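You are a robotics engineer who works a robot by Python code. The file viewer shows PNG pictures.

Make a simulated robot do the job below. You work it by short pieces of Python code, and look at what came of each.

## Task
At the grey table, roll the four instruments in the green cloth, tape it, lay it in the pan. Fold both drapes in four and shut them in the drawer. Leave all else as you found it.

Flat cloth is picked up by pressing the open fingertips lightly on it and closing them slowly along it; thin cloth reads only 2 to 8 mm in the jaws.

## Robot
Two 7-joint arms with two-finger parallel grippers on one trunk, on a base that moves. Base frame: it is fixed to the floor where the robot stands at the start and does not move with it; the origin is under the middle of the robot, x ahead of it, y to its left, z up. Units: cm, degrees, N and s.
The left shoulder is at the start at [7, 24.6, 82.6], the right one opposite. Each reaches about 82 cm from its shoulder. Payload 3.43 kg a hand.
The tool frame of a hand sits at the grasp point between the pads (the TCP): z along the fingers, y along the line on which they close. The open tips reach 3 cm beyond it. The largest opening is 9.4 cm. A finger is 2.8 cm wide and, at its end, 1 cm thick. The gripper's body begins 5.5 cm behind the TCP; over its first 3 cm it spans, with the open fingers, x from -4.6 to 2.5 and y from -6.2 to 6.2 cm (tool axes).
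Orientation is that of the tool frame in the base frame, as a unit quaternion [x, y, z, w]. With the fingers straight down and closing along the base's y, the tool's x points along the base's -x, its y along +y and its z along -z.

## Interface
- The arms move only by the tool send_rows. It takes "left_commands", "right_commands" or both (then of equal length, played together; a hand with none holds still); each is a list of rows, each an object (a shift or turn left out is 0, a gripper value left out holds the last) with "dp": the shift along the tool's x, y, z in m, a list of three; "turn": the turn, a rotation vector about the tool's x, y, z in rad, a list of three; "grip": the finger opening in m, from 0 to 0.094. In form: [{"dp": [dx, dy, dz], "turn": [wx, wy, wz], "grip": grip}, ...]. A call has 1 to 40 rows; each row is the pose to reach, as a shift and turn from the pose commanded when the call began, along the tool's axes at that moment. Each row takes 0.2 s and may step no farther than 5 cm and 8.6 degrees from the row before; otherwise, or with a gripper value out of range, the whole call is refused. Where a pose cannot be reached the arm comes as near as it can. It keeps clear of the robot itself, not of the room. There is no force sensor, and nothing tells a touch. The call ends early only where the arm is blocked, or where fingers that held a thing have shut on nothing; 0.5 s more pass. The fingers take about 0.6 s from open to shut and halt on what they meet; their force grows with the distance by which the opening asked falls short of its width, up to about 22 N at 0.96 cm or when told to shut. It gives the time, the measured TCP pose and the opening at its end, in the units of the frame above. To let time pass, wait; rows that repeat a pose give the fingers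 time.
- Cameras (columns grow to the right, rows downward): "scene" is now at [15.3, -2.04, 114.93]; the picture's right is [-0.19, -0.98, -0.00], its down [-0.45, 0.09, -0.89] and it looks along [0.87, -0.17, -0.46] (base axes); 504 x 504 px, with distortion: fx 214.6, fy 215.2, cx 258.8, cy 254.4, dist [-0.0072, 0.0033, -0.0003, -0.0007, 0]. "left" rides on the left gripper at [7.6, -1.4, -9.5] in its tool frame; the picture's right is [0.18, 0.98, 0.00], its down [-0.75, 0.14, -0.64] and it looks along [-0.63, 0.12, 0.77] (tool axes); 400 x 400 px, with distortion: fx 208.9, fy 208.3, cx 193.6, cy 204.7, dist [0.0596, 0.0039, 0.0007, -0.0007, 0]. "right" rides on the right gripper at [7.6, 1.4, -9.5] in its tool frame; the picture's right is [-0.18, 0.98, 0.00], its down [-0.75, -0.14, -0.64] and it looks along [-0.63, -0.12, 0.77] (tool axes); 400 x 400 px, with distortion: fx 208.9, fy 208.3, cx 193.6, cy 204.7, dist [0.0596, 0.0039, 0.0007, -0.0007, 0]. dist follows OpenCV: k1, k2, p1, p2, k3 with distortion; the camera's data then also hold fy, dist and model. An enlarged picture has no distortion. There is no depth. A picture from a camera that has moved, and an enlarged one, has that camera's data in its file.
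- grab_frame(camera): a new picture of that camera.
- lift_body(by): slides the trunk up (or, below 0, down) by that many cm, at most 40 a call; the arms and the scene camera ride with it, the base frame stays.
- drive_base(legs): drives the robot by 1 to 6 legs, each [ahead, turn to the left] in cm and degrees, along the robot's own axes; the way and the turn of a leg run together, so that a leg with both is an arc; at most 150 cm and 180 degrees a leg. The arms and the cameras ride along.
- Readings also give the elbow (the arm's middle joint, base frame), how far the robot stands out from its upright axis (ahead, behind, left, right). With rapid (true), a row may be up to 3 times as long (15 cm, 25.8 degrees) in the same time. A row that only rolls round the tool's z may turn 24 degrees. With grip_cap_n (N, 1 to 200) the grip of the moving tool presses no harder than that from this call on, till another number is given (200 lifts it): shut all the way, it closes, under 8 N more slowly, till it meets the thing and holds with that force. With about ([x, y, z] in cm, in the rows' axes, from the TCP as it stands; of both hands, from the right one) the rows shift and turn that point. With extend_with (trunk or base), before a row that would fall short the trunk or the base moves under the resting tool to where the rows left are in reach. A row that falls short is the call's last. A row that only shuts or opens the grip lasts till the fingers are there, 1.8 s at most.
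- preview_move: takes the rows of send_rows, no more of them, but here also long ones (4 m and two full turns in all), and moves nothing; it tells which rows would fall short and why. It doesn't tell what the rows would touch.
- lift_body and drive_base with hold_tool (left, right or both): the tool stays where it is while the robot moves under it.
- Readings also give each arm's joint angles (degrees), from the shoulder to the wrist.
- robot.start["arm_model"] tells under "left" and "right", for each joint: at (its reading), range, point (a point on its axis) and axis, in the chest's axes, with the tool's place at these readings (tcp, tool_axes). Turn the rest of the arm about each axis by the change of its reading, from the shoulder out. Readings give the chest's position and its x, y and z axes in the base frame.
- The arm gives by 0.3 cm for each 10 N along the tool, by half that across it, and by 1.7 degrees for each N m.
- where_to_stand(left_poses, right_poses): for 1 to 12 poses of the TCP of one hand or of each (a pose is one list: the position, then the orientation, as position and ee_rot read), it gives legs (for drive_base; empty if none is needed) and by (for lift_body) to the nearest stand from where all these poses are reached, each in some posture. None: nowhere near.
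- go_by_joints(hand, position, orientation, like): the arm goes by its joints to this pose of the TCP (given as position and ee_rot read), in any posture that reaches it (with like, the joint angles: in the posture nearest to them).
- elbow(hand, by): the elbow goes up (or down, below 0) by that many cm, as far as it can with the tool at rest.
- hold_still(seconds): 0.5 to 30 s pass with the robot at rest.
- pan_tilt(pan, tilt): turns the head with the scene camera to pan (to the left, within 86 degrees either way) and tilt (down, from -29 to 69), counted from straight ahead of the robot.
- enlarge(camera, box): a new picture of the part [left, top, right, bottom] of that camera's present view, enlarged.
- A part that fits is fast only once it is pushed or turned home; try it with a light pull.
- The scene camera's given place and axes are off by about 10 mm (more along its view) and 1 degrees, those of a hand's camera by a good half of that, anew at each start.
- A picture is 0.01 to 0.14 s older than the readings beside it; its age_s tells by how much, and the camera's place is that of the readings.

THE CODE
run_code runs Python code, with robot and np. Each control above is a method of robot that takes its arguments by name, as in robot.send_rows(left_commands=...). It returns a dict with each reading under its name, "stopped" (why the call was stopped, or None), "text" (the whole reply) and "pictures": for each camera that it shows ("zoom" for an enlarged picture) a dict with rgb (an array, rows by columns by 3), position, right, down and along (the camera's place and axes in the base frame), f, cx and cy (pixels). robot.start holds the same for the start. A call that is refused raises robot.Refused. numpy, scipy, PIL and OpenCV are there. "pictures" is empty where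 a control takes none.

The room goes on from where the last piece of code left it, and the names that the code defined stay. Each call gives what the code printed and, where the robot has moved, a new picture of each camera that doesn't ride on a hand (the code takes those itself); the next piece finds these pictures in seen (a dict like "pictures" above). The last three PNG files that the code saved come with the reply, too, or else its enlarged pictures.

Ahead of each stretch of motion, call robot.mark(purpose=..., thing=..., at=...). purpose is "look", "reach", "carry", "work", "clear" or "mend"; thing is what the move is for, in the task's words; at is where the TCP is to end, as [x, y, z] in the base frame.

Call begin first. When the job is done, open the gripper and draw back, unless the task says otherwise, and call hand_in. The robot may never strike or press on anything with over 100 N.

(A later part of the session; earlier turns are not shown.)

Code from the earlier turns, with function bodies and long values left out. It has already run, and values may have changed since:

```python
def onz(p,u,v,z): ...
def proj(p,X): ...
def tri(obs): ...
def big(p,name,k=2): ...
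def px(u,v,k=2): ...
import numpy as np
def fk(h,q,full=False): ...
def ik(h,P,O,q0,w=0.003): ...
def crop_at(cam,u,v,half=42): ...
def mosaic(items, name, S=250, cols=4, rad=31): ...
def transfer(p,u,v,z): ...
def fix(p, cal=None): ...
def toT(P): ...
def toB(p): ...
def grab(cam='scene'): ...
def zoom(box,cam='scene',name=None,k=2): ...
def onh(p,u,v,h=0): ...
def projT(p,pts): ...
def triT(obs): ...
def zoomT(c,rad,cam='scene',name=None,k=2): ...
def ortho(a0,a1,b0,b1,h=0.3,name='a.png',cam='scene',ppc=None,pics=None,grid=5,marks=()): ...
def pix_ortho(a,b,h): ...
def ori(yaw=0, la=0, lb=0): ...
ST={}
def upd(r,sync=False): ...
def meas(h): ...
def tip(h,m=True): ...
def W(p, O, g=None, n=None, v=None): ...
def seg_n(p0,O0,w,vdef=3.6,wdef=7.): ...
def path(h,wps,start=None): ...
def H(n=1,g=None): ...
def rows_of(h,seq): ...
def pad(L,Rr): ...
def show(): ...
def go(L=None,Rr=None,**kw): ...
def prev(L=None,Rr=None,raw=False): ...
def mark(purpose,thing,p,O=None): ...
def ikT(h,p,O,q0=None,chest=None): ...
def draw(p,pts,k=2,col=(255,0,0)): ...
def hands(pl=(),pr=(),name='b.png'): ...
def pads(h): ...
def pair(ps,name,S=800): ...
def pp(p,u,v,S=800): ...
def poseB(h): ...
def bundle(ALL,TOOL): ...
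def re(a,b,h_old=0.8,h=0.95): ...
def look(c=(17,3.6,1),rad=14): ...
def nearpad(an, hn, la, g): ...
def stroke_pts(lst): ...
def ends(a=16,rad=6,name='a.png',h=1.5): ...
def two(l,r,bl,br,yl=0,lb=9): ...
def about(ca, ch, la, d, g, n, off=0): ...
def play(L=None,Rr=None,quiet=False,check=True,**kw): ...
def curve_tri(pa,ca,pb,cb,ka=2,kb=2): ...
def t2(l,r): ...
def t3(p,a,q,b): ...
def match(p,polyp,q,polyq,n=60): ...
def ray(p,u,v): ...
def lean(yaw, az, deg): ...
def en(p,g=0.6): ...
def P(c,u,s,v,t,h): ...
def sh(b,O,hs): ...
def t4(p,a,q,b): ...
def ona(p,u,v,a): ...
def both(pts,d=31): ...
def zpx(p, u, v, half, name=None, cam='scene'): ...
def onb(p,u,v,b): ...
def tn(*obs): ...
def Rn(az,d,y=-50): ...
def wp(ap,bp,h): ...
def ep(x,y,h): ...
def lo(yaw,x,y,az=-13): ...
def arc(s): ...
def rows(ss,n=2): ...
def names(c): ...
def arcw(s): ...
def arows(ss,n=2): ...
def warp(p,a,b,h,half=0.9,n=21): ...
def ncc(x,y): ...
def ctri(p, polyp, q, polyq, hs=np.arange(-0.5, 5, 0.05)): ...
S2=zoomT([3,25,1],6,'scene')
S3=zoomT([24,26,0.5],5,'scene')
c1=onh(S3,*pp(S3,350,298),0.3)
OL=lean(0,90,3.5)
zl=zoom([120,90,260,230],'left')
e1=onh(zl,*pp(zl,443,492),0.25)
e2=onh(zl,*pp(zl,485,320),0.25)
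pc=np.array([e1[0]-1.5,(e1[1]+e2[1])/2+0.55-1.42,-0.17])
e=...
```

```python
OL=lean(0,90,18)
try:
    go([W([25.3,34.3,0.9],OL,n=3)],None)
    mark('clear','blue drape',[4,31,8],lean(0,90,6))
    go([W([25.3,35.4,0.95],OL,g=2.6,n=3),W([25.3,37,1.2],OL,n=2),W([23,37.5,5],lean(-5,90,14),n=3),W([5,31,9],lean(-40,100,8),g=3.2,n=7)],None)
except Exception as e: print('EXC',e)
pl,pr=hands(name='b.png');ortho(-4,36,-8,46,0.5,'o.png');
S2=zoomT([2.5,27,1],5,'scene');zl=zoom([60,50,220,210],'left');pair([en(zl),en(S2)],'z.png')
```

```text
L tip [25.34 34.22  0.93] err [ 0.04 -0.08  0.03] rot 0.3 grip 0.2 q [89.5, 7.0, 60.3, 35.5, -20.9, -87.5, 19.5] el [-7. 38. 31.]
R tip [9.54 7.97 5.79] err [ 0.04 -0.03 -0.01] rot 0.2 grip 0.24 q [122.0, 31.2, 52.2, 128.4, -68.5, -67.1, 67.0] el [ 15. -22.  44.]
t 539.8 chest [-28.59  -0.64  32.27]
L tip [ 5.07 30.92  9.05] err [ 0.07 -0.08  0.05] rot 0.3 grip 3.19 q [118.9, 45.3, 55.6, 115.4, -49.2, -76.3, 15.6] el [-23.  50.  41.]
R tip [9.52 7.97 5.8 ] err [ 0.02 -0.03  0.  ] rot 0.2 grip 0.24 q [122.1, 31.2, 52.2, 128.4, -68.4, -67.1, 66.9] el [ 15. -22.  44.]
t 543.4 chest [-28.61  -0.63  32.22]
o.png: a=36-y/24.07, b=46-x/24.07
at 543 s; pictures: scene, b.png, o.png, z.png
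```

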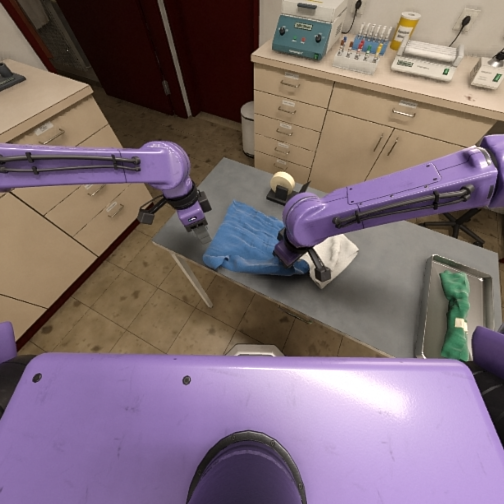

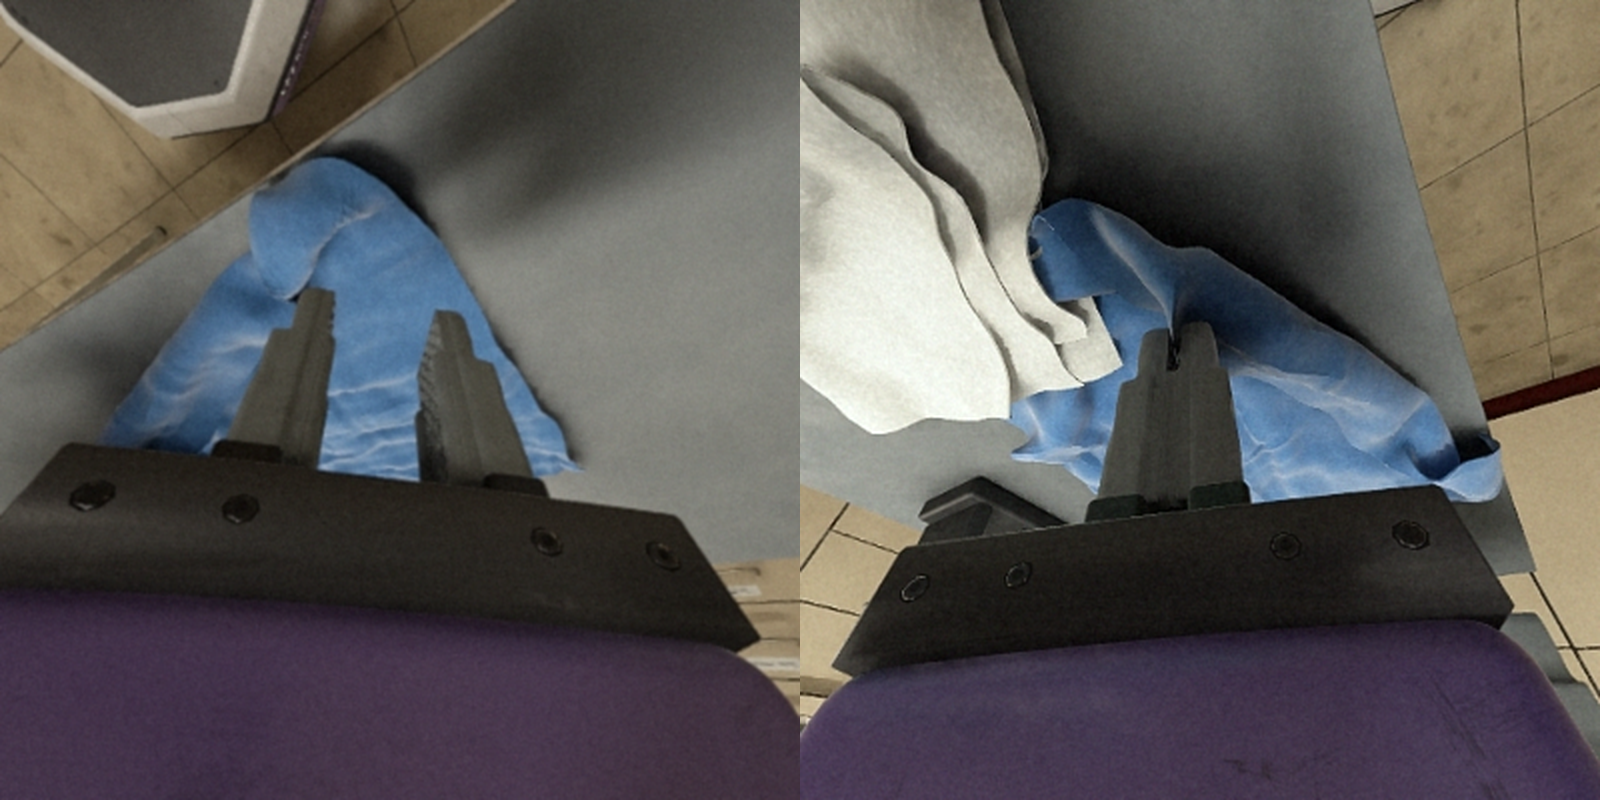

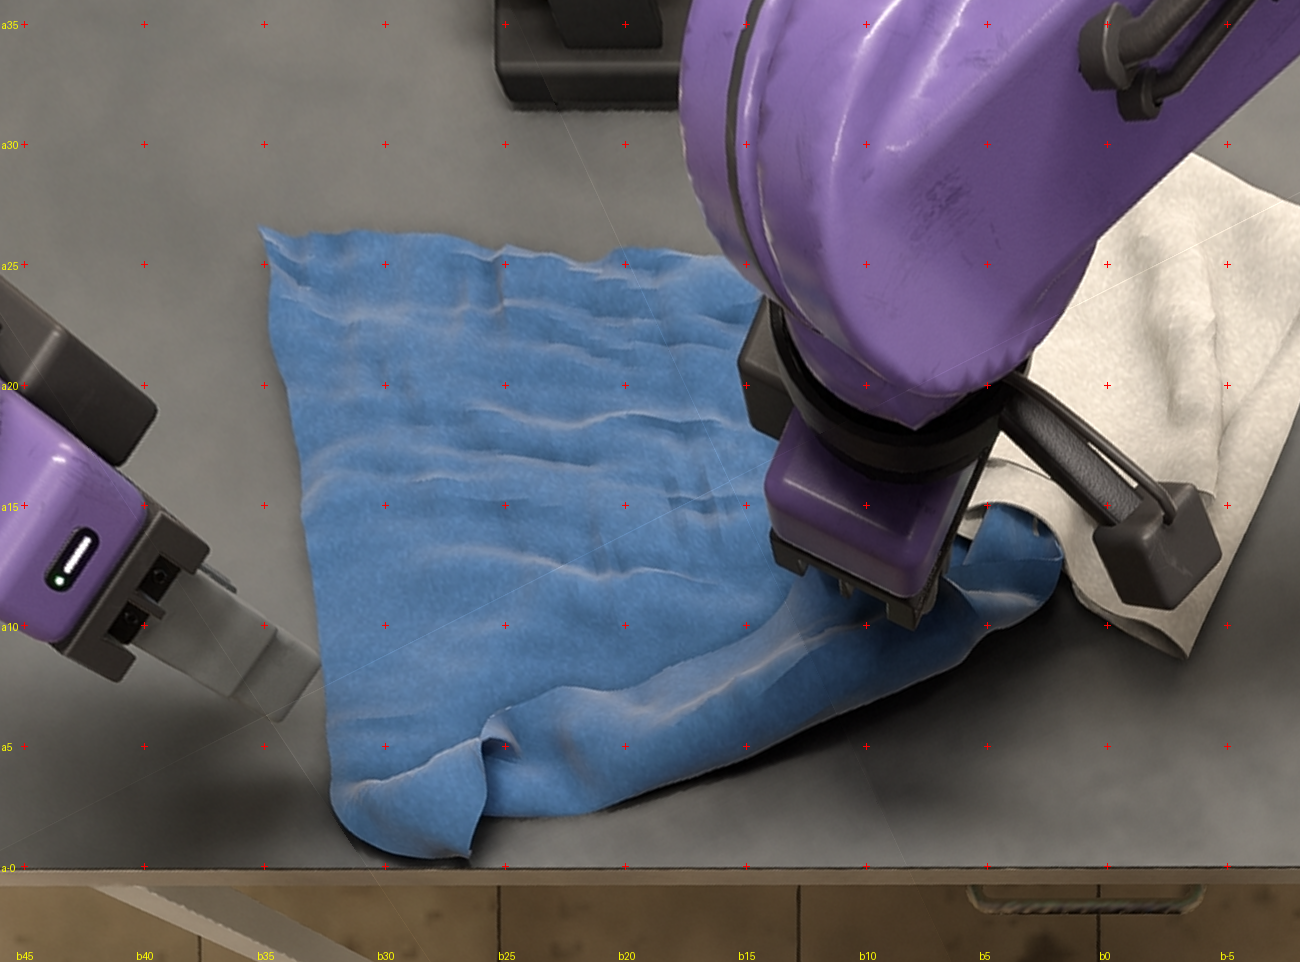

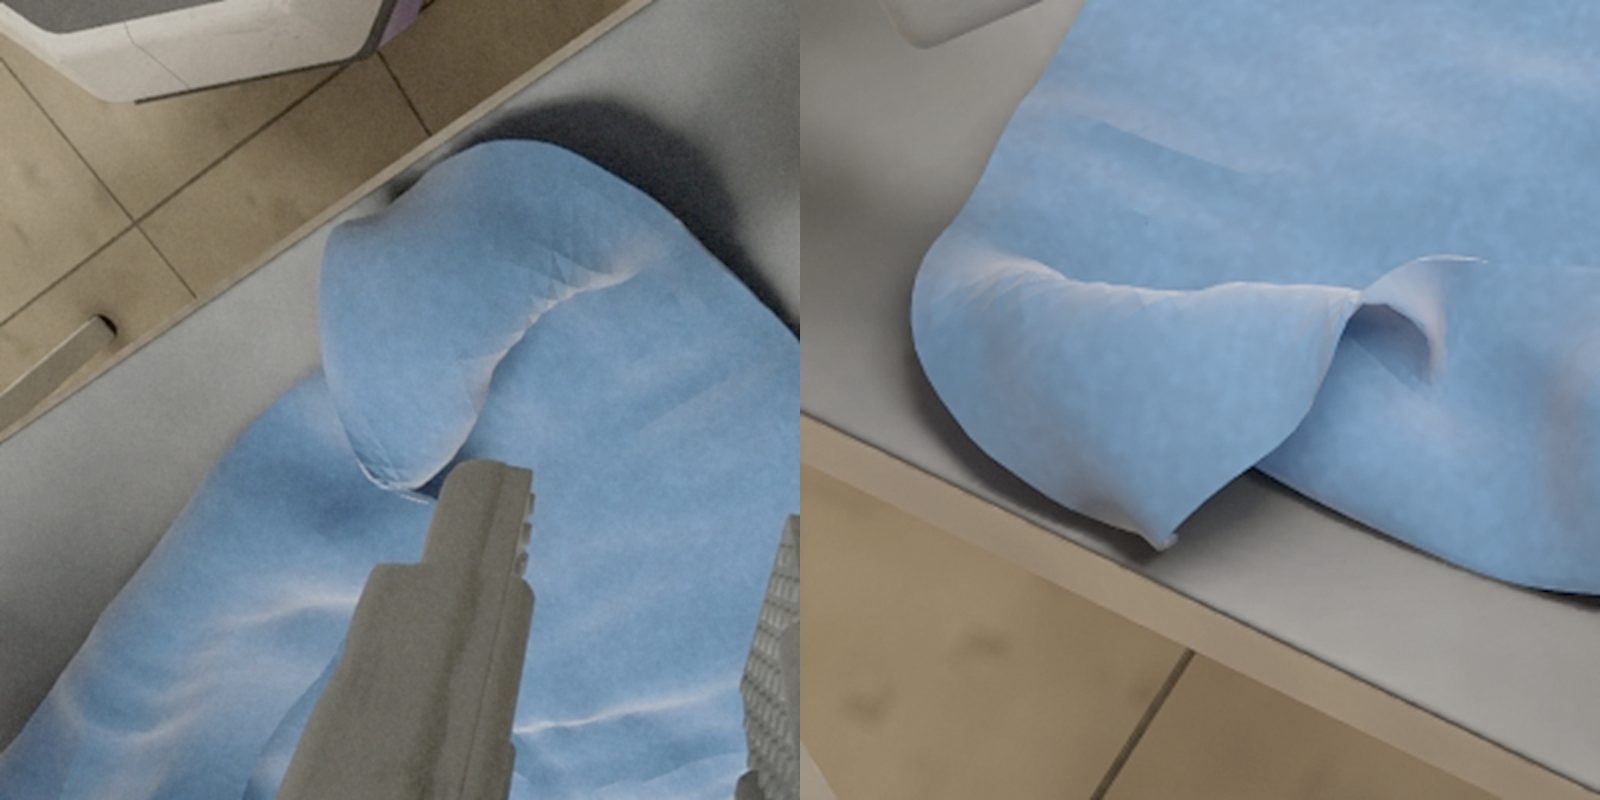

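```python
print('tip',t4(zl,(330,230),S2,(366,547)),t4(zl,(372,482),S2,(560,292)))
print('left edge');ctri(zl,[(380,210),(420,180),(470,148),(530,140),(600,170),(680,222)],S2,[(366,547),(330,525),(260,500),(190,452),(130,385),(112,320),(125,260),(160,210),(200,140)])
print('near edge');ctri(zl,[(320,290),(322,350),(340,420),(360,465)],S2,[(366,547),(410,500),(460,460),(510,410),(535,340),(560,292)])
zr=zoom([300,190,380,270],'right');pair([en(zr)],'z.png')
```

```text
tip (array([ 0.12, 26.03,  1.57]), [0.03, 0.03]) (array([ 3.86, 24.81,  3.82]), [0.13, 0.13])
left edge
(380, 210) [ 0.39 26.68  0.75] 0.4
(420, 180) [ 0.34 27.69  0.8 ] 0.3
(470, 148) [ 0.3 29.   1.3] 0.3
(530, 140) [ 0.61 30.2   1.95] 0.4
(600, 170) [ 1.49 31.06  2.2 ] 0.2
(680, 222) [ 2.94 31.69  1.55] 0.7
near edge
(320, 290) [ 0.76 25.57  2.35] 0.4
(322, 350) [ 1.54 25.08  2.75] 0.4
(340, 420) [ 2.62 24.77  3.25] 0.2
(360, 465) [ 3.39 24.79  3.7 ] 0.4
at 543 s; pictures: z.png
```

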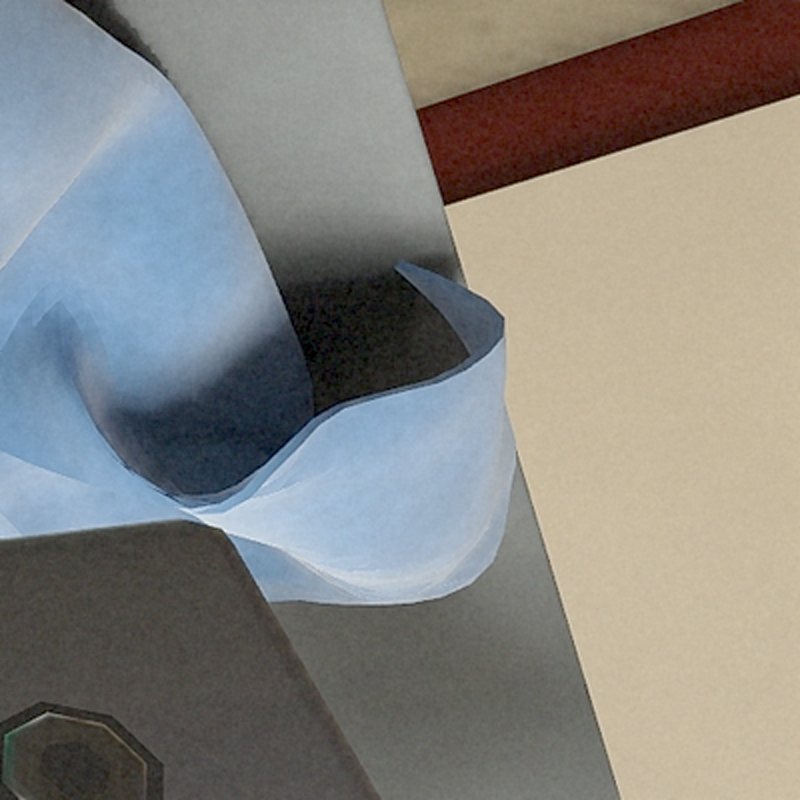

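```python
OL=lean(-8,-98,7);pc=np.array([0.55,25.9,0.3]);uc=np.array([0.139,0.99,0])
mark('reach','blue drape',pc,OL)
try:
    go([W(pc+[0,0,5],OL,g=3.3,n=6),W(pc+[0,0,2],OL,n=2),W(pc,OL,n=3)],None)
except Exception as e: print('EXC',e)
S2=zoomT([2,26.5,1],5,'scene');zl=zoom([120,90,260,230],'left');pair([en(zl),en(S2)],'z.png')
zr=zoom([300,190,380,270],'right');pair([en(zr)],'z2.png')
```

```text
L tip [ 0.63 25.82  0.35] err [ 0.08 -0.08  0.05] rot 0.1 grip 3.19 q [119.7, 23.4, 44.0, 124.2, -70.1, -63.8, 73.6] el [-15.  44.  44.]
R tip [9.54 7.97 5.8 ] err [ 0.04 -0.03  0.  ] rot 0.2 grip 0.24 q [122.0, 31.2, 52.2, 128.4, -68.5, -67.1, 66.9] el [ 15. -22.  44.]
t 545.9 chest [-28.59  -0.64  32.27]
at 546 s; pictures: scene, z.png, z2.png
```

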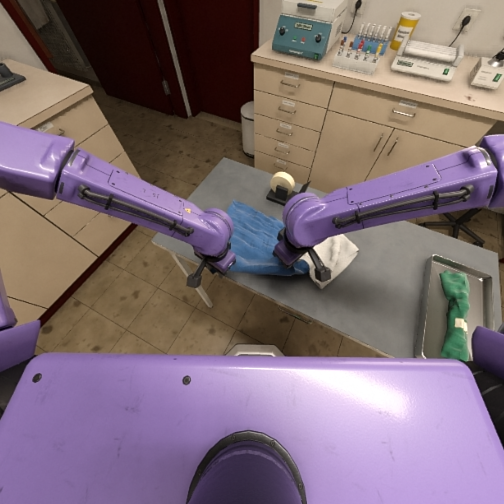

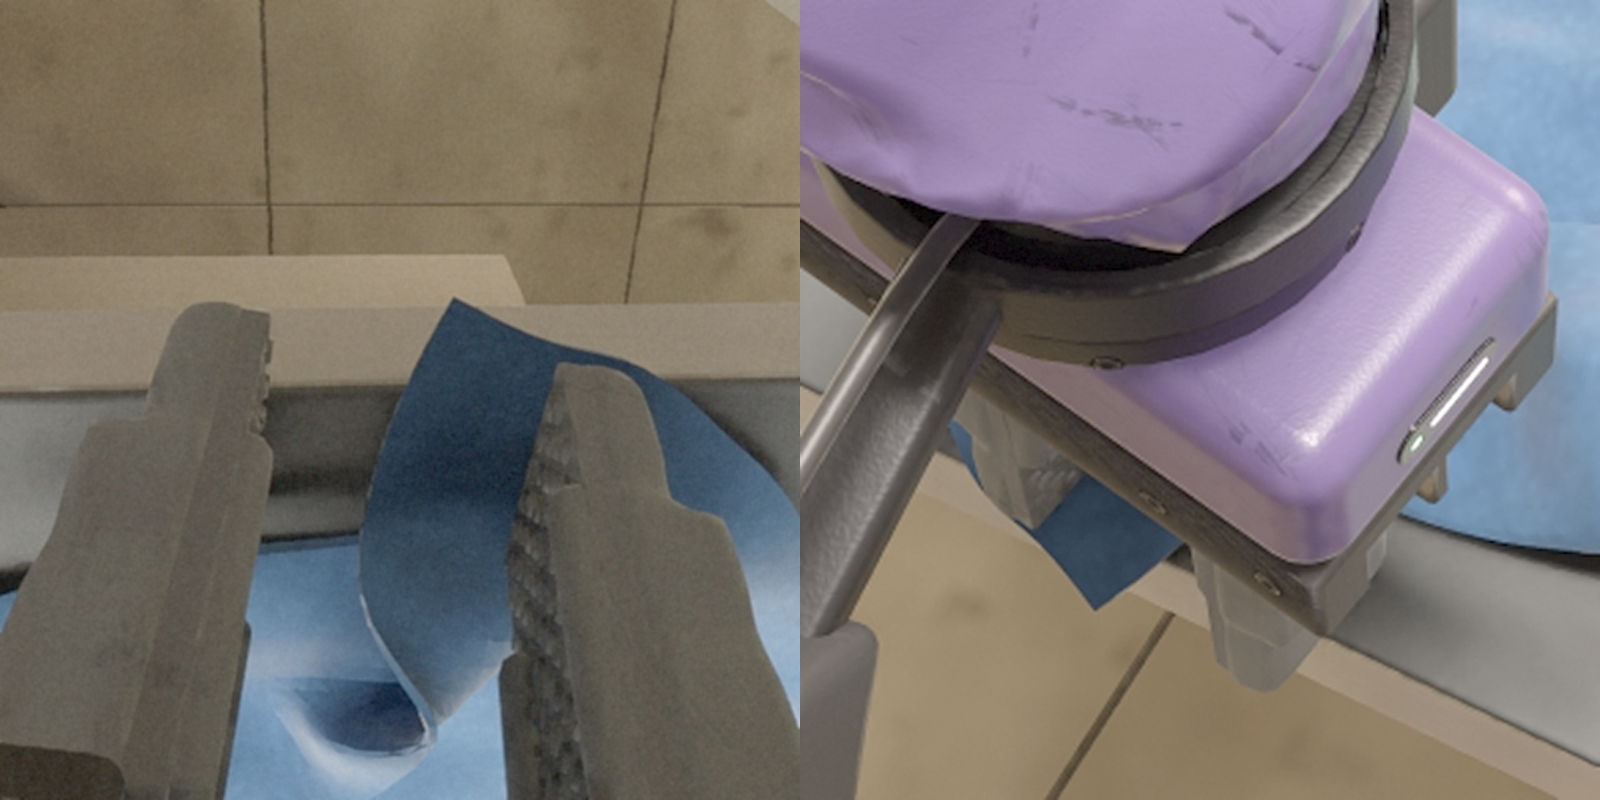

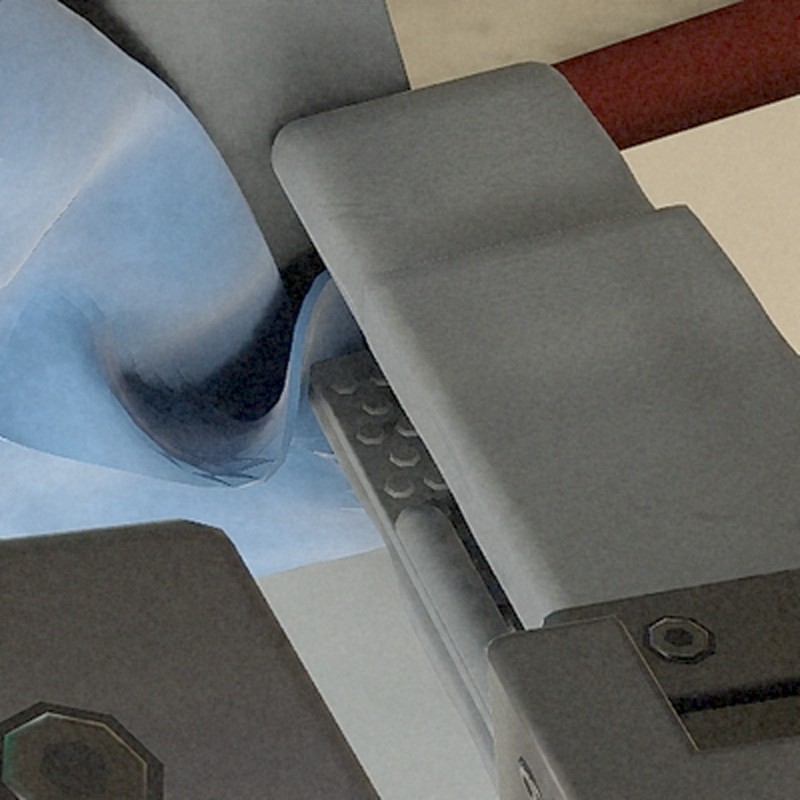

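```python
OL=lean(-8,-98,4.5);pc2=pc+[-0.15,0.1,-0.45]
try:
    go([W(pc2,OL,n=2),W(pc2+1.5*uc,OL,g=0,n=8),H(2)],None)
except Exception as e: print('EXC',e)
zl=zoom([140,110,240,210],'left');zr=zoom([300,190,380,270],'right');pair([en(zl),en(zr)],'z.png')
```

```text
L tip [ 0.67 27.28  0.1 ] err [ 0.06 -0.21  0.25] rot 0.2 grip 0.75 q [119.2, 28.1, 42.6, 123.8, -70.4, -62.1, 67.9] el [-16.  46.  43.]
R tip [9.49 7.92 5.81] err [-0.01 -0.08  0.01] rot 0.2 grip 0.24 q [122.0, 31.2, 52.2, 128.4, -68.5, -67.1, 67.0] el [ 15. -22.  44.]
t 548.4 chest [-28.65  -0.7   32.27]
at 549 s; pictures: scene, z.png
```

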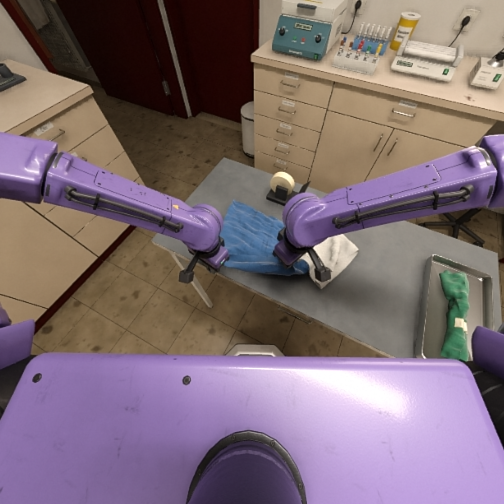

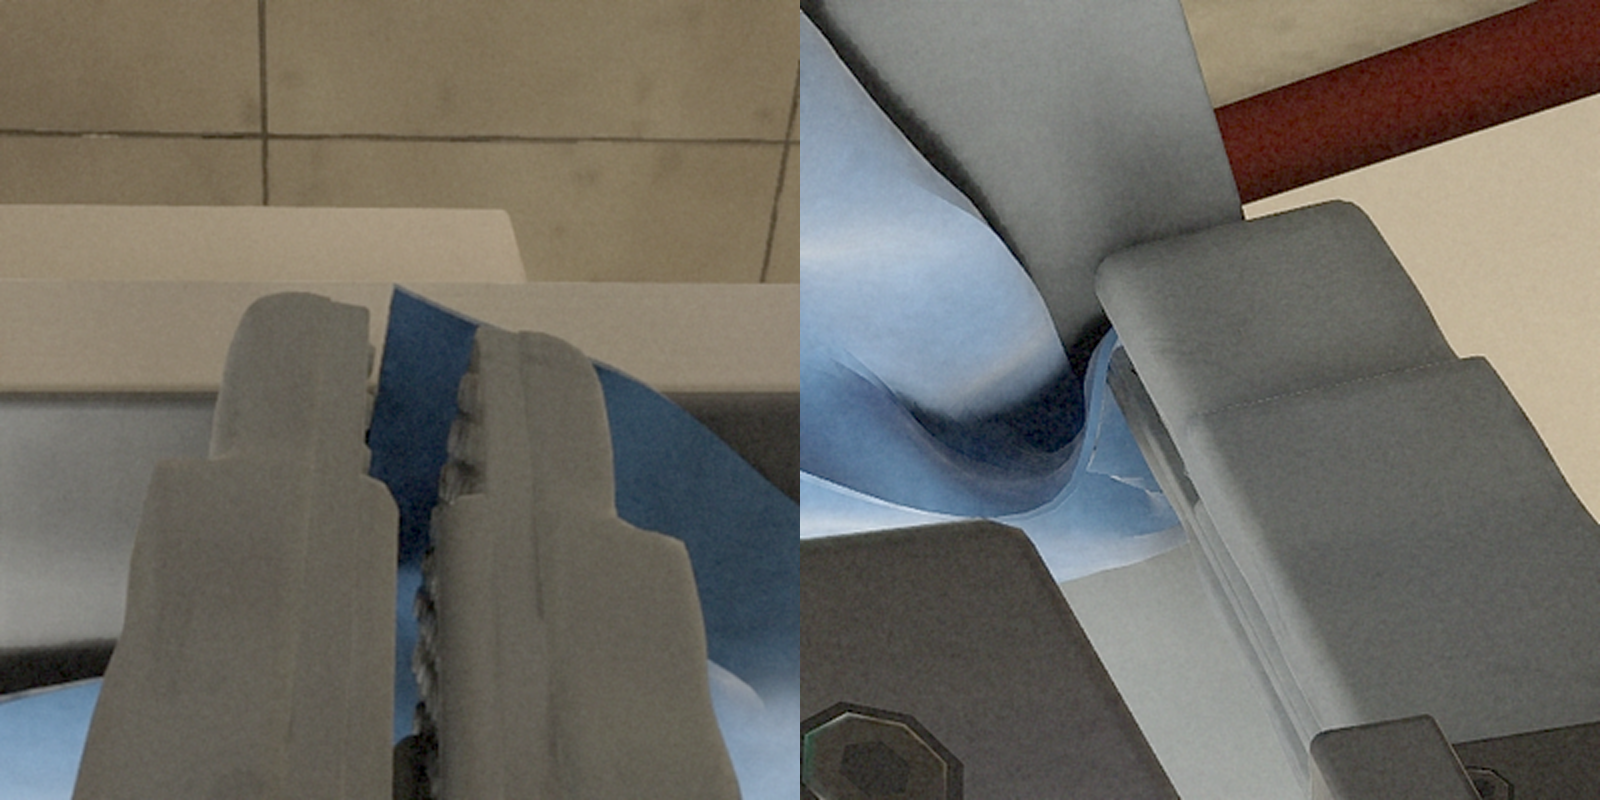

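```python
pe=pc2+1.5*uc
try:
    go([W(pe+[0,0,0.38]+0.1*uc,lean(-8,82,14),n=4),H(1)],None)
except Exception as e: print('EXC',e)
zl=zoom([140,110,240,210],'left');zr=zoom([300,190,380,270],'right');pair([en(zl),en(zr)],'z.png')
```

```text
L tip [ 0.72 27.48  0.44] err [ 0.1  -0.1   0.21] rot 0.4 grip 0.18 q [112.8, 43.5, 46.7, 119.6, -57.8, -59.7, 44.1] el [-21.  50.  39.]
R tip [9.51 7.92 5.81] err [ 0.01 -0.08  0.01] rot 0.2 grip 0.24 q [122.0, 31.2, 52.2, 128.4, -68.5, -67.1, 67.0] el [ 15. -22.  44.]
t 549.9 chest [-28.63  -0.71  32.25]
at 550 s; pictures: scene, z.png
```

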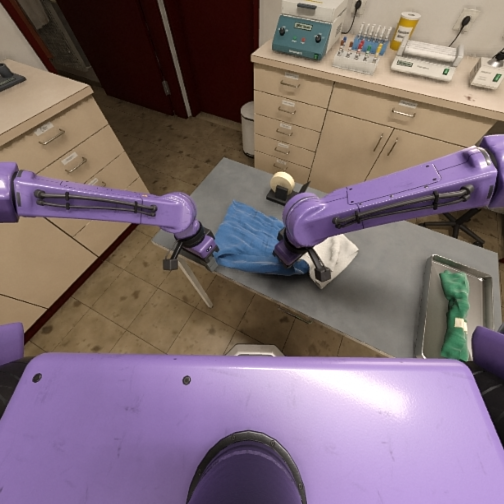

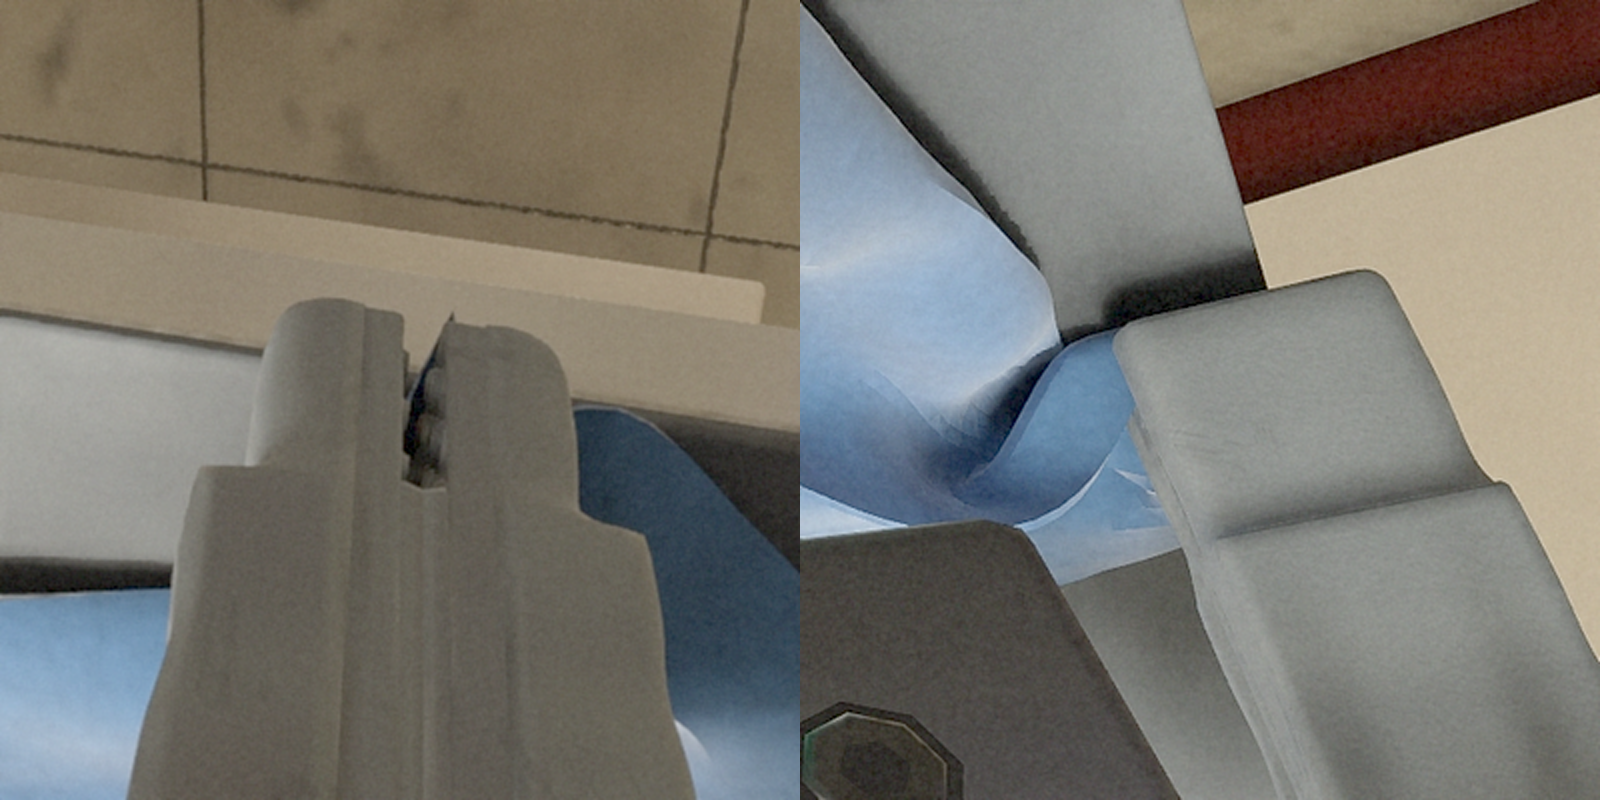

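```python
mark('work','blue drape',[25,33.5,1.5],lean(-90,0,15))
try:
    go([W([0.8,28.3,3],lean(-20,82,12),n=3),W([2,30.5,8],lean(-55,90,8),n=5),W([5,32.3,12],lean(-85,90,5),n=5)],
       [H(3),W([9.7,8.3,7],lo(72,-4,-4,0),n=5),W([11,8.5,9],lo(82,0,-4,0),n=5)])
except Exception as e: print('EXC',e)
pl,pr=hands(name='b.png');z1=zoomT([15,20,4],22,'scene','z1.png')
```

```text
L tip [ 5.09 32.23 12.07] err [ 0.09 -0.07  0.07] rot 0.2 grip 0.18 q [117.5, 46.9, 62.2, 113.9, -45.8, -87.7, -25.0] el [-23.  51.  41.]
R tip [11.01  8.46  9.07] err [ 0.01 -0.04  0.07] rot 0.2 grip 0.24 q [120.5, 36.3, 57.8, 123.1, -55.7, -74.1, 41.6] el [ 15. -24.  44.]
t 553.3 chest [-28.62  -0.63  32.31]
at 553 s; pictures: scene, b.png, z1.png
```

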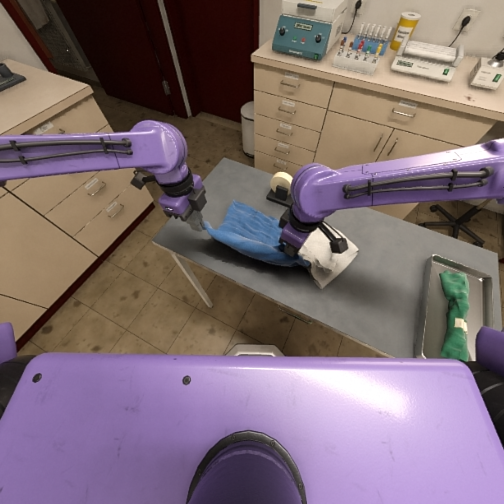

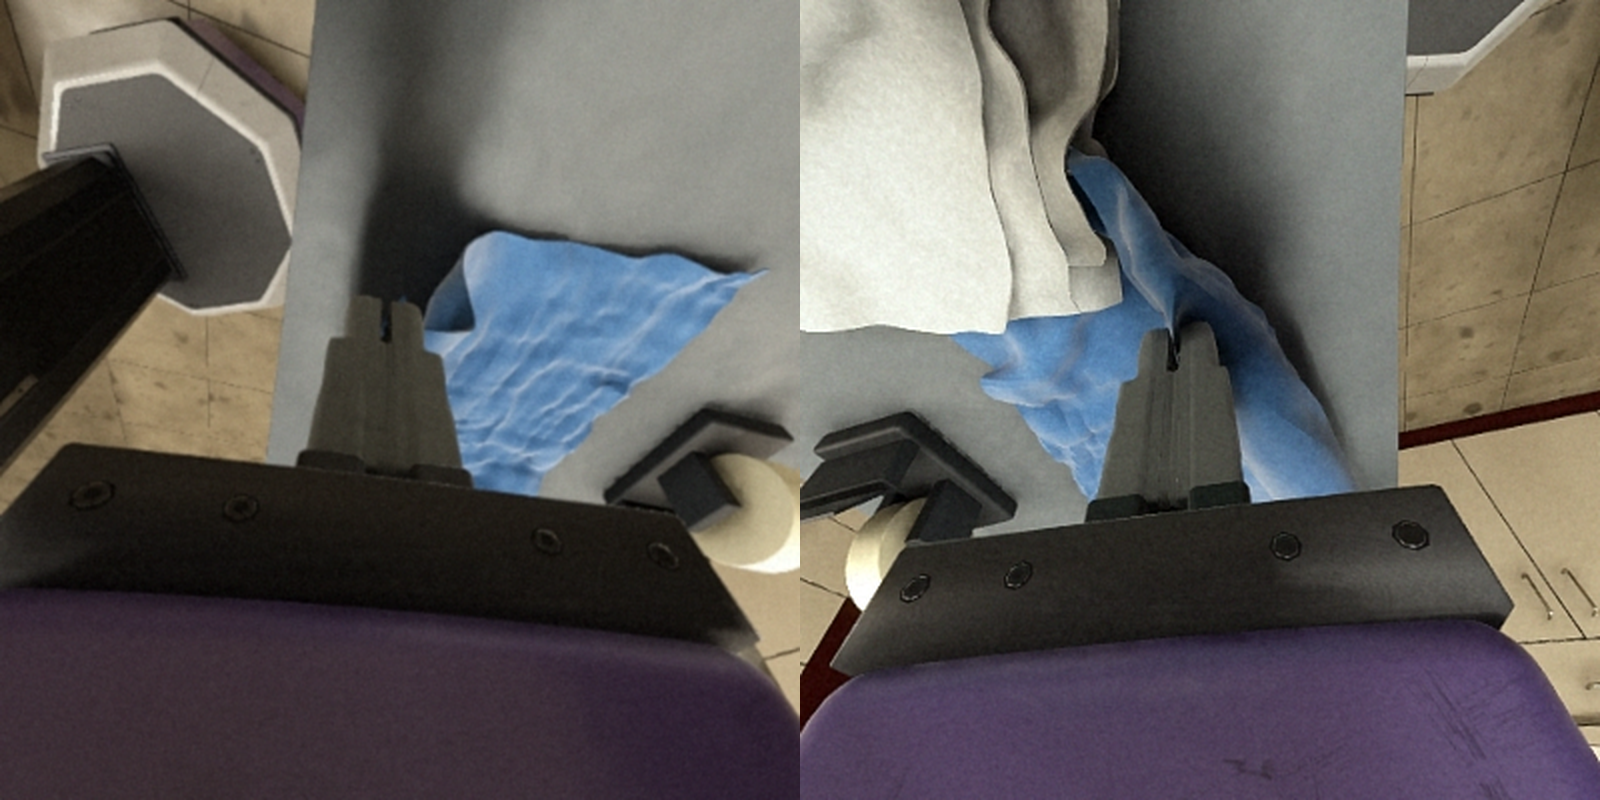

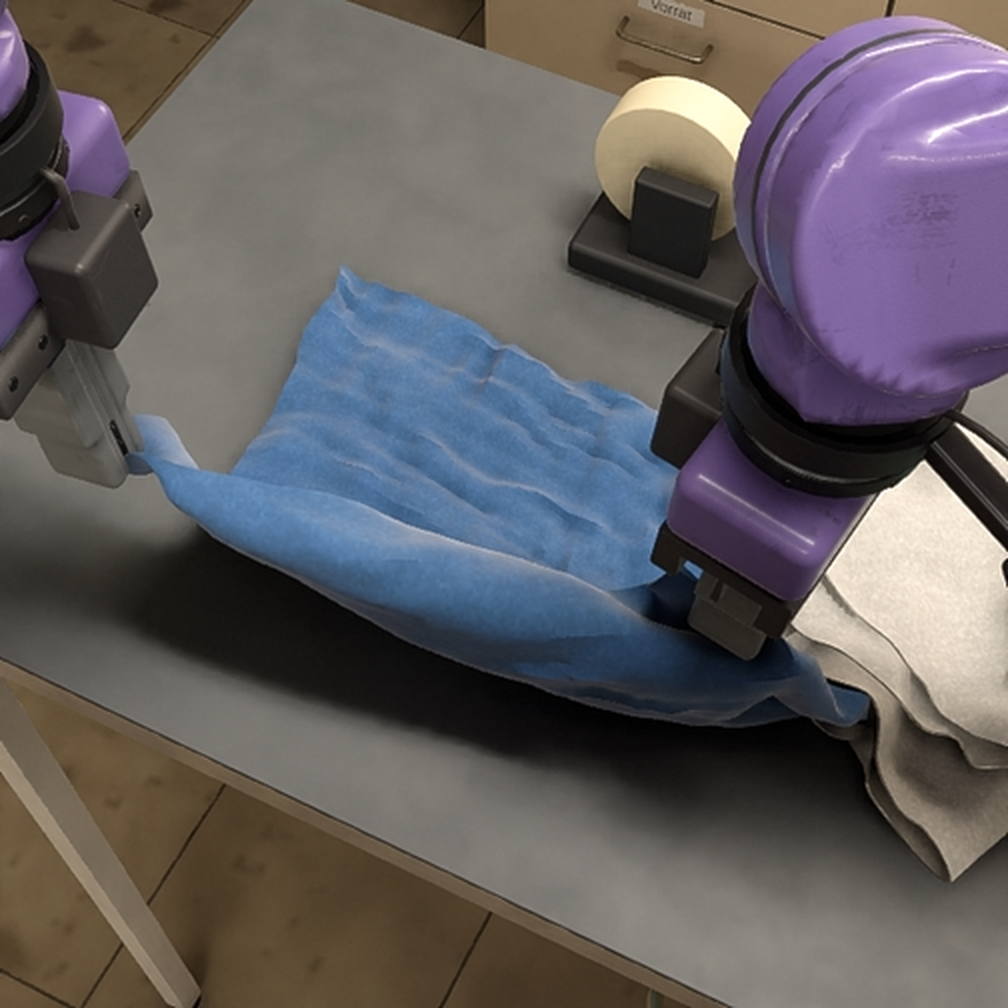

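```python
zl=zoom([170,100,280,210],'left');S2=zoomT([6,30,10],6,'scene');pair([en(zl),en(S2)],'z.png')
zr=zoom([60,60,260,260],'right');S3=zoomT([11,9,7],9,'scene');pair([en(zr),en(S3)],'z2.png')
print('C1',onh(pl,768/2,269/2,0.3).round(1),'C3?',onh(pr,152/2,338/2,0.3).round(1),onh(pr,182/2,378/2,1).round(1))
```

```text
C1 [26.9 34.7  0.3] C3? [25.4  8.7  0.3] [25.2 11.4  1. ]
at 553 s; pictures: z.png, z2.png
```

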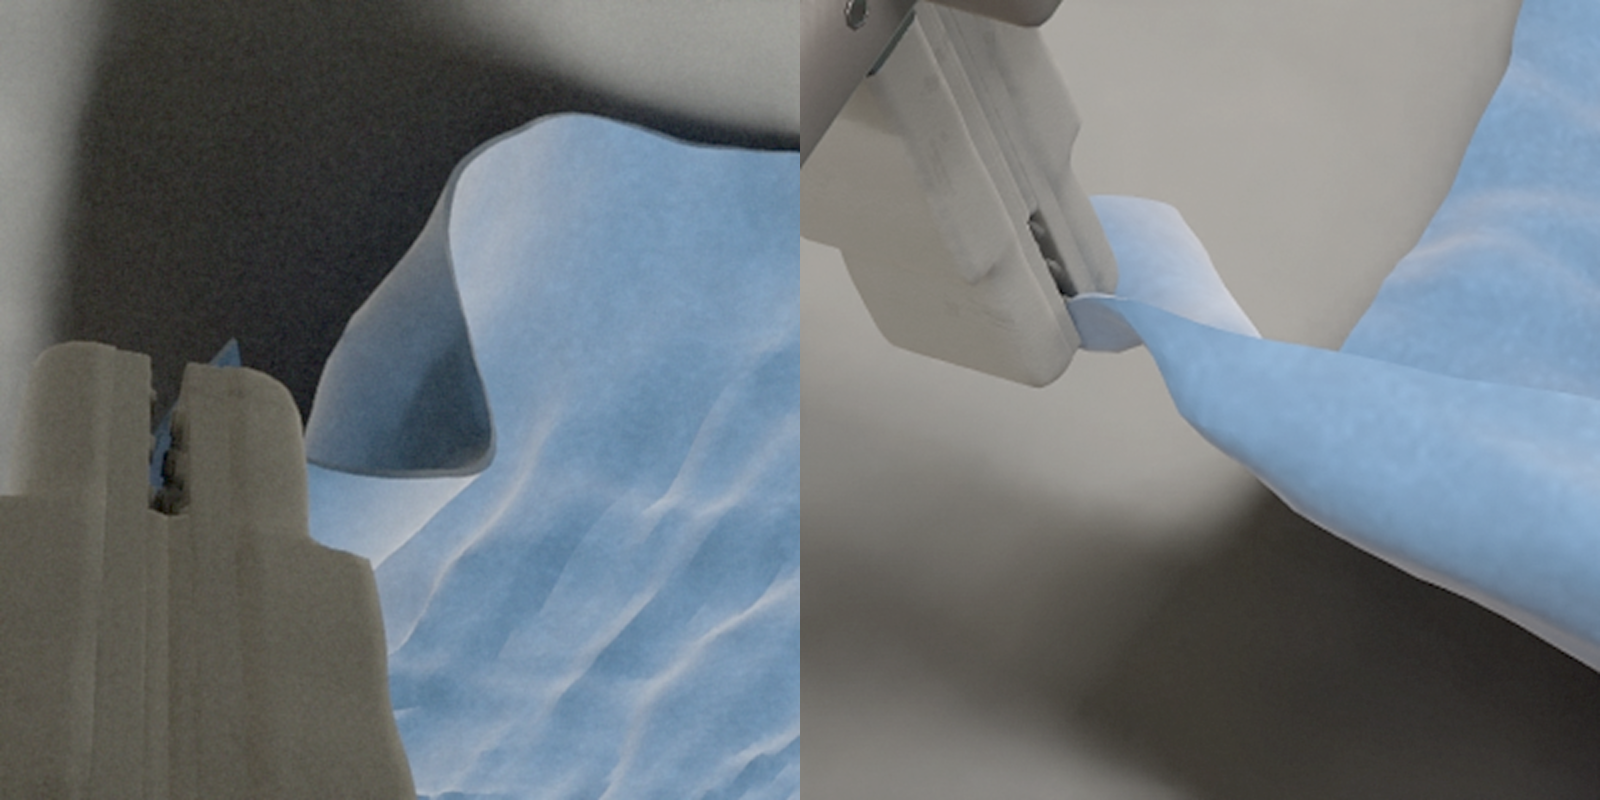

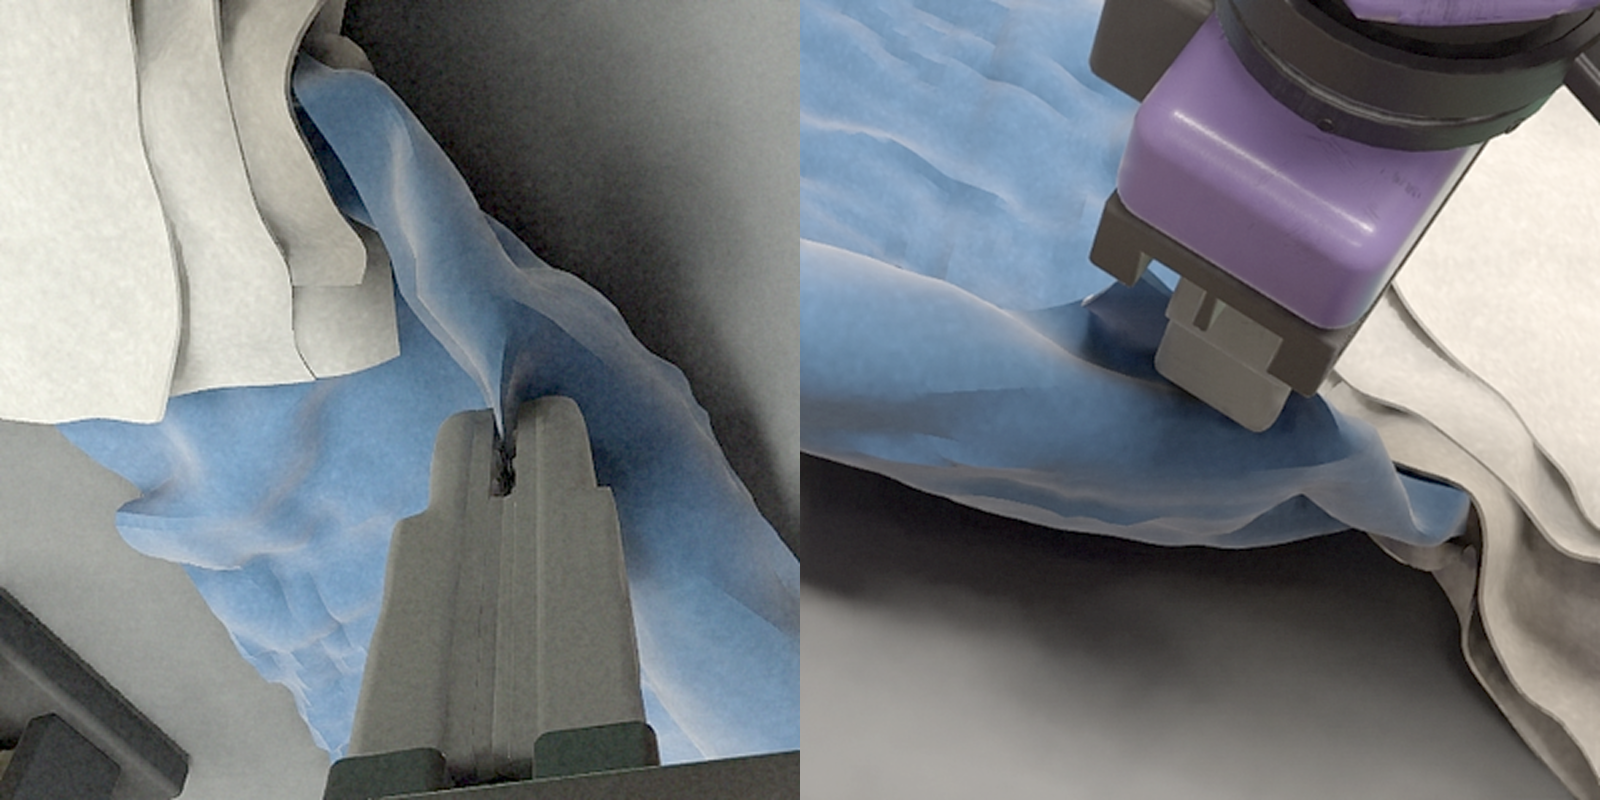

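```python
try:
    go([W([11,34.6,11.5],lean(-88,70,6),n=4),W([18,35,8.5],lean(-90,50,7),n=4),W([23,34.6,5],lean(-90,30,8),n=4)],
       [W([14.5,8.5,9.5],lo(68,2,-4,0),n=4),W([17.5,8.7,8],lo(52,4,-4,0),n=4),W([19.8,9,6],lo(38,6,-2,0),n=4)])
except Exception as e: print('EXC',e)
pl,pr=hands(name='b.png');z1=zoomT([17,20,2],22,'scene','z1.png')
```

```text
L tip [23.07 34.52  5.06] err [ 0.07 -0.08  0.06] rot 0.4 grip 0.18 q [94.4, 7.7, 66.4, 44.9, -34.3, -100.6, -50.6] el [-7. 38. 33.]
R tip [19.82  8.88  5.97] err [ 0.02 -0.12 -0.03] rot 0.2 grip 0.24 q [116.2, 31.9, 51.1, 101.6, -43.4, -73.3, 62.1] el [ 16. -22.  42.]
t 556.2 chest [-28.62  -0.66  32.24]
at 556 s; pictures: scene, b.png, z1.png
```

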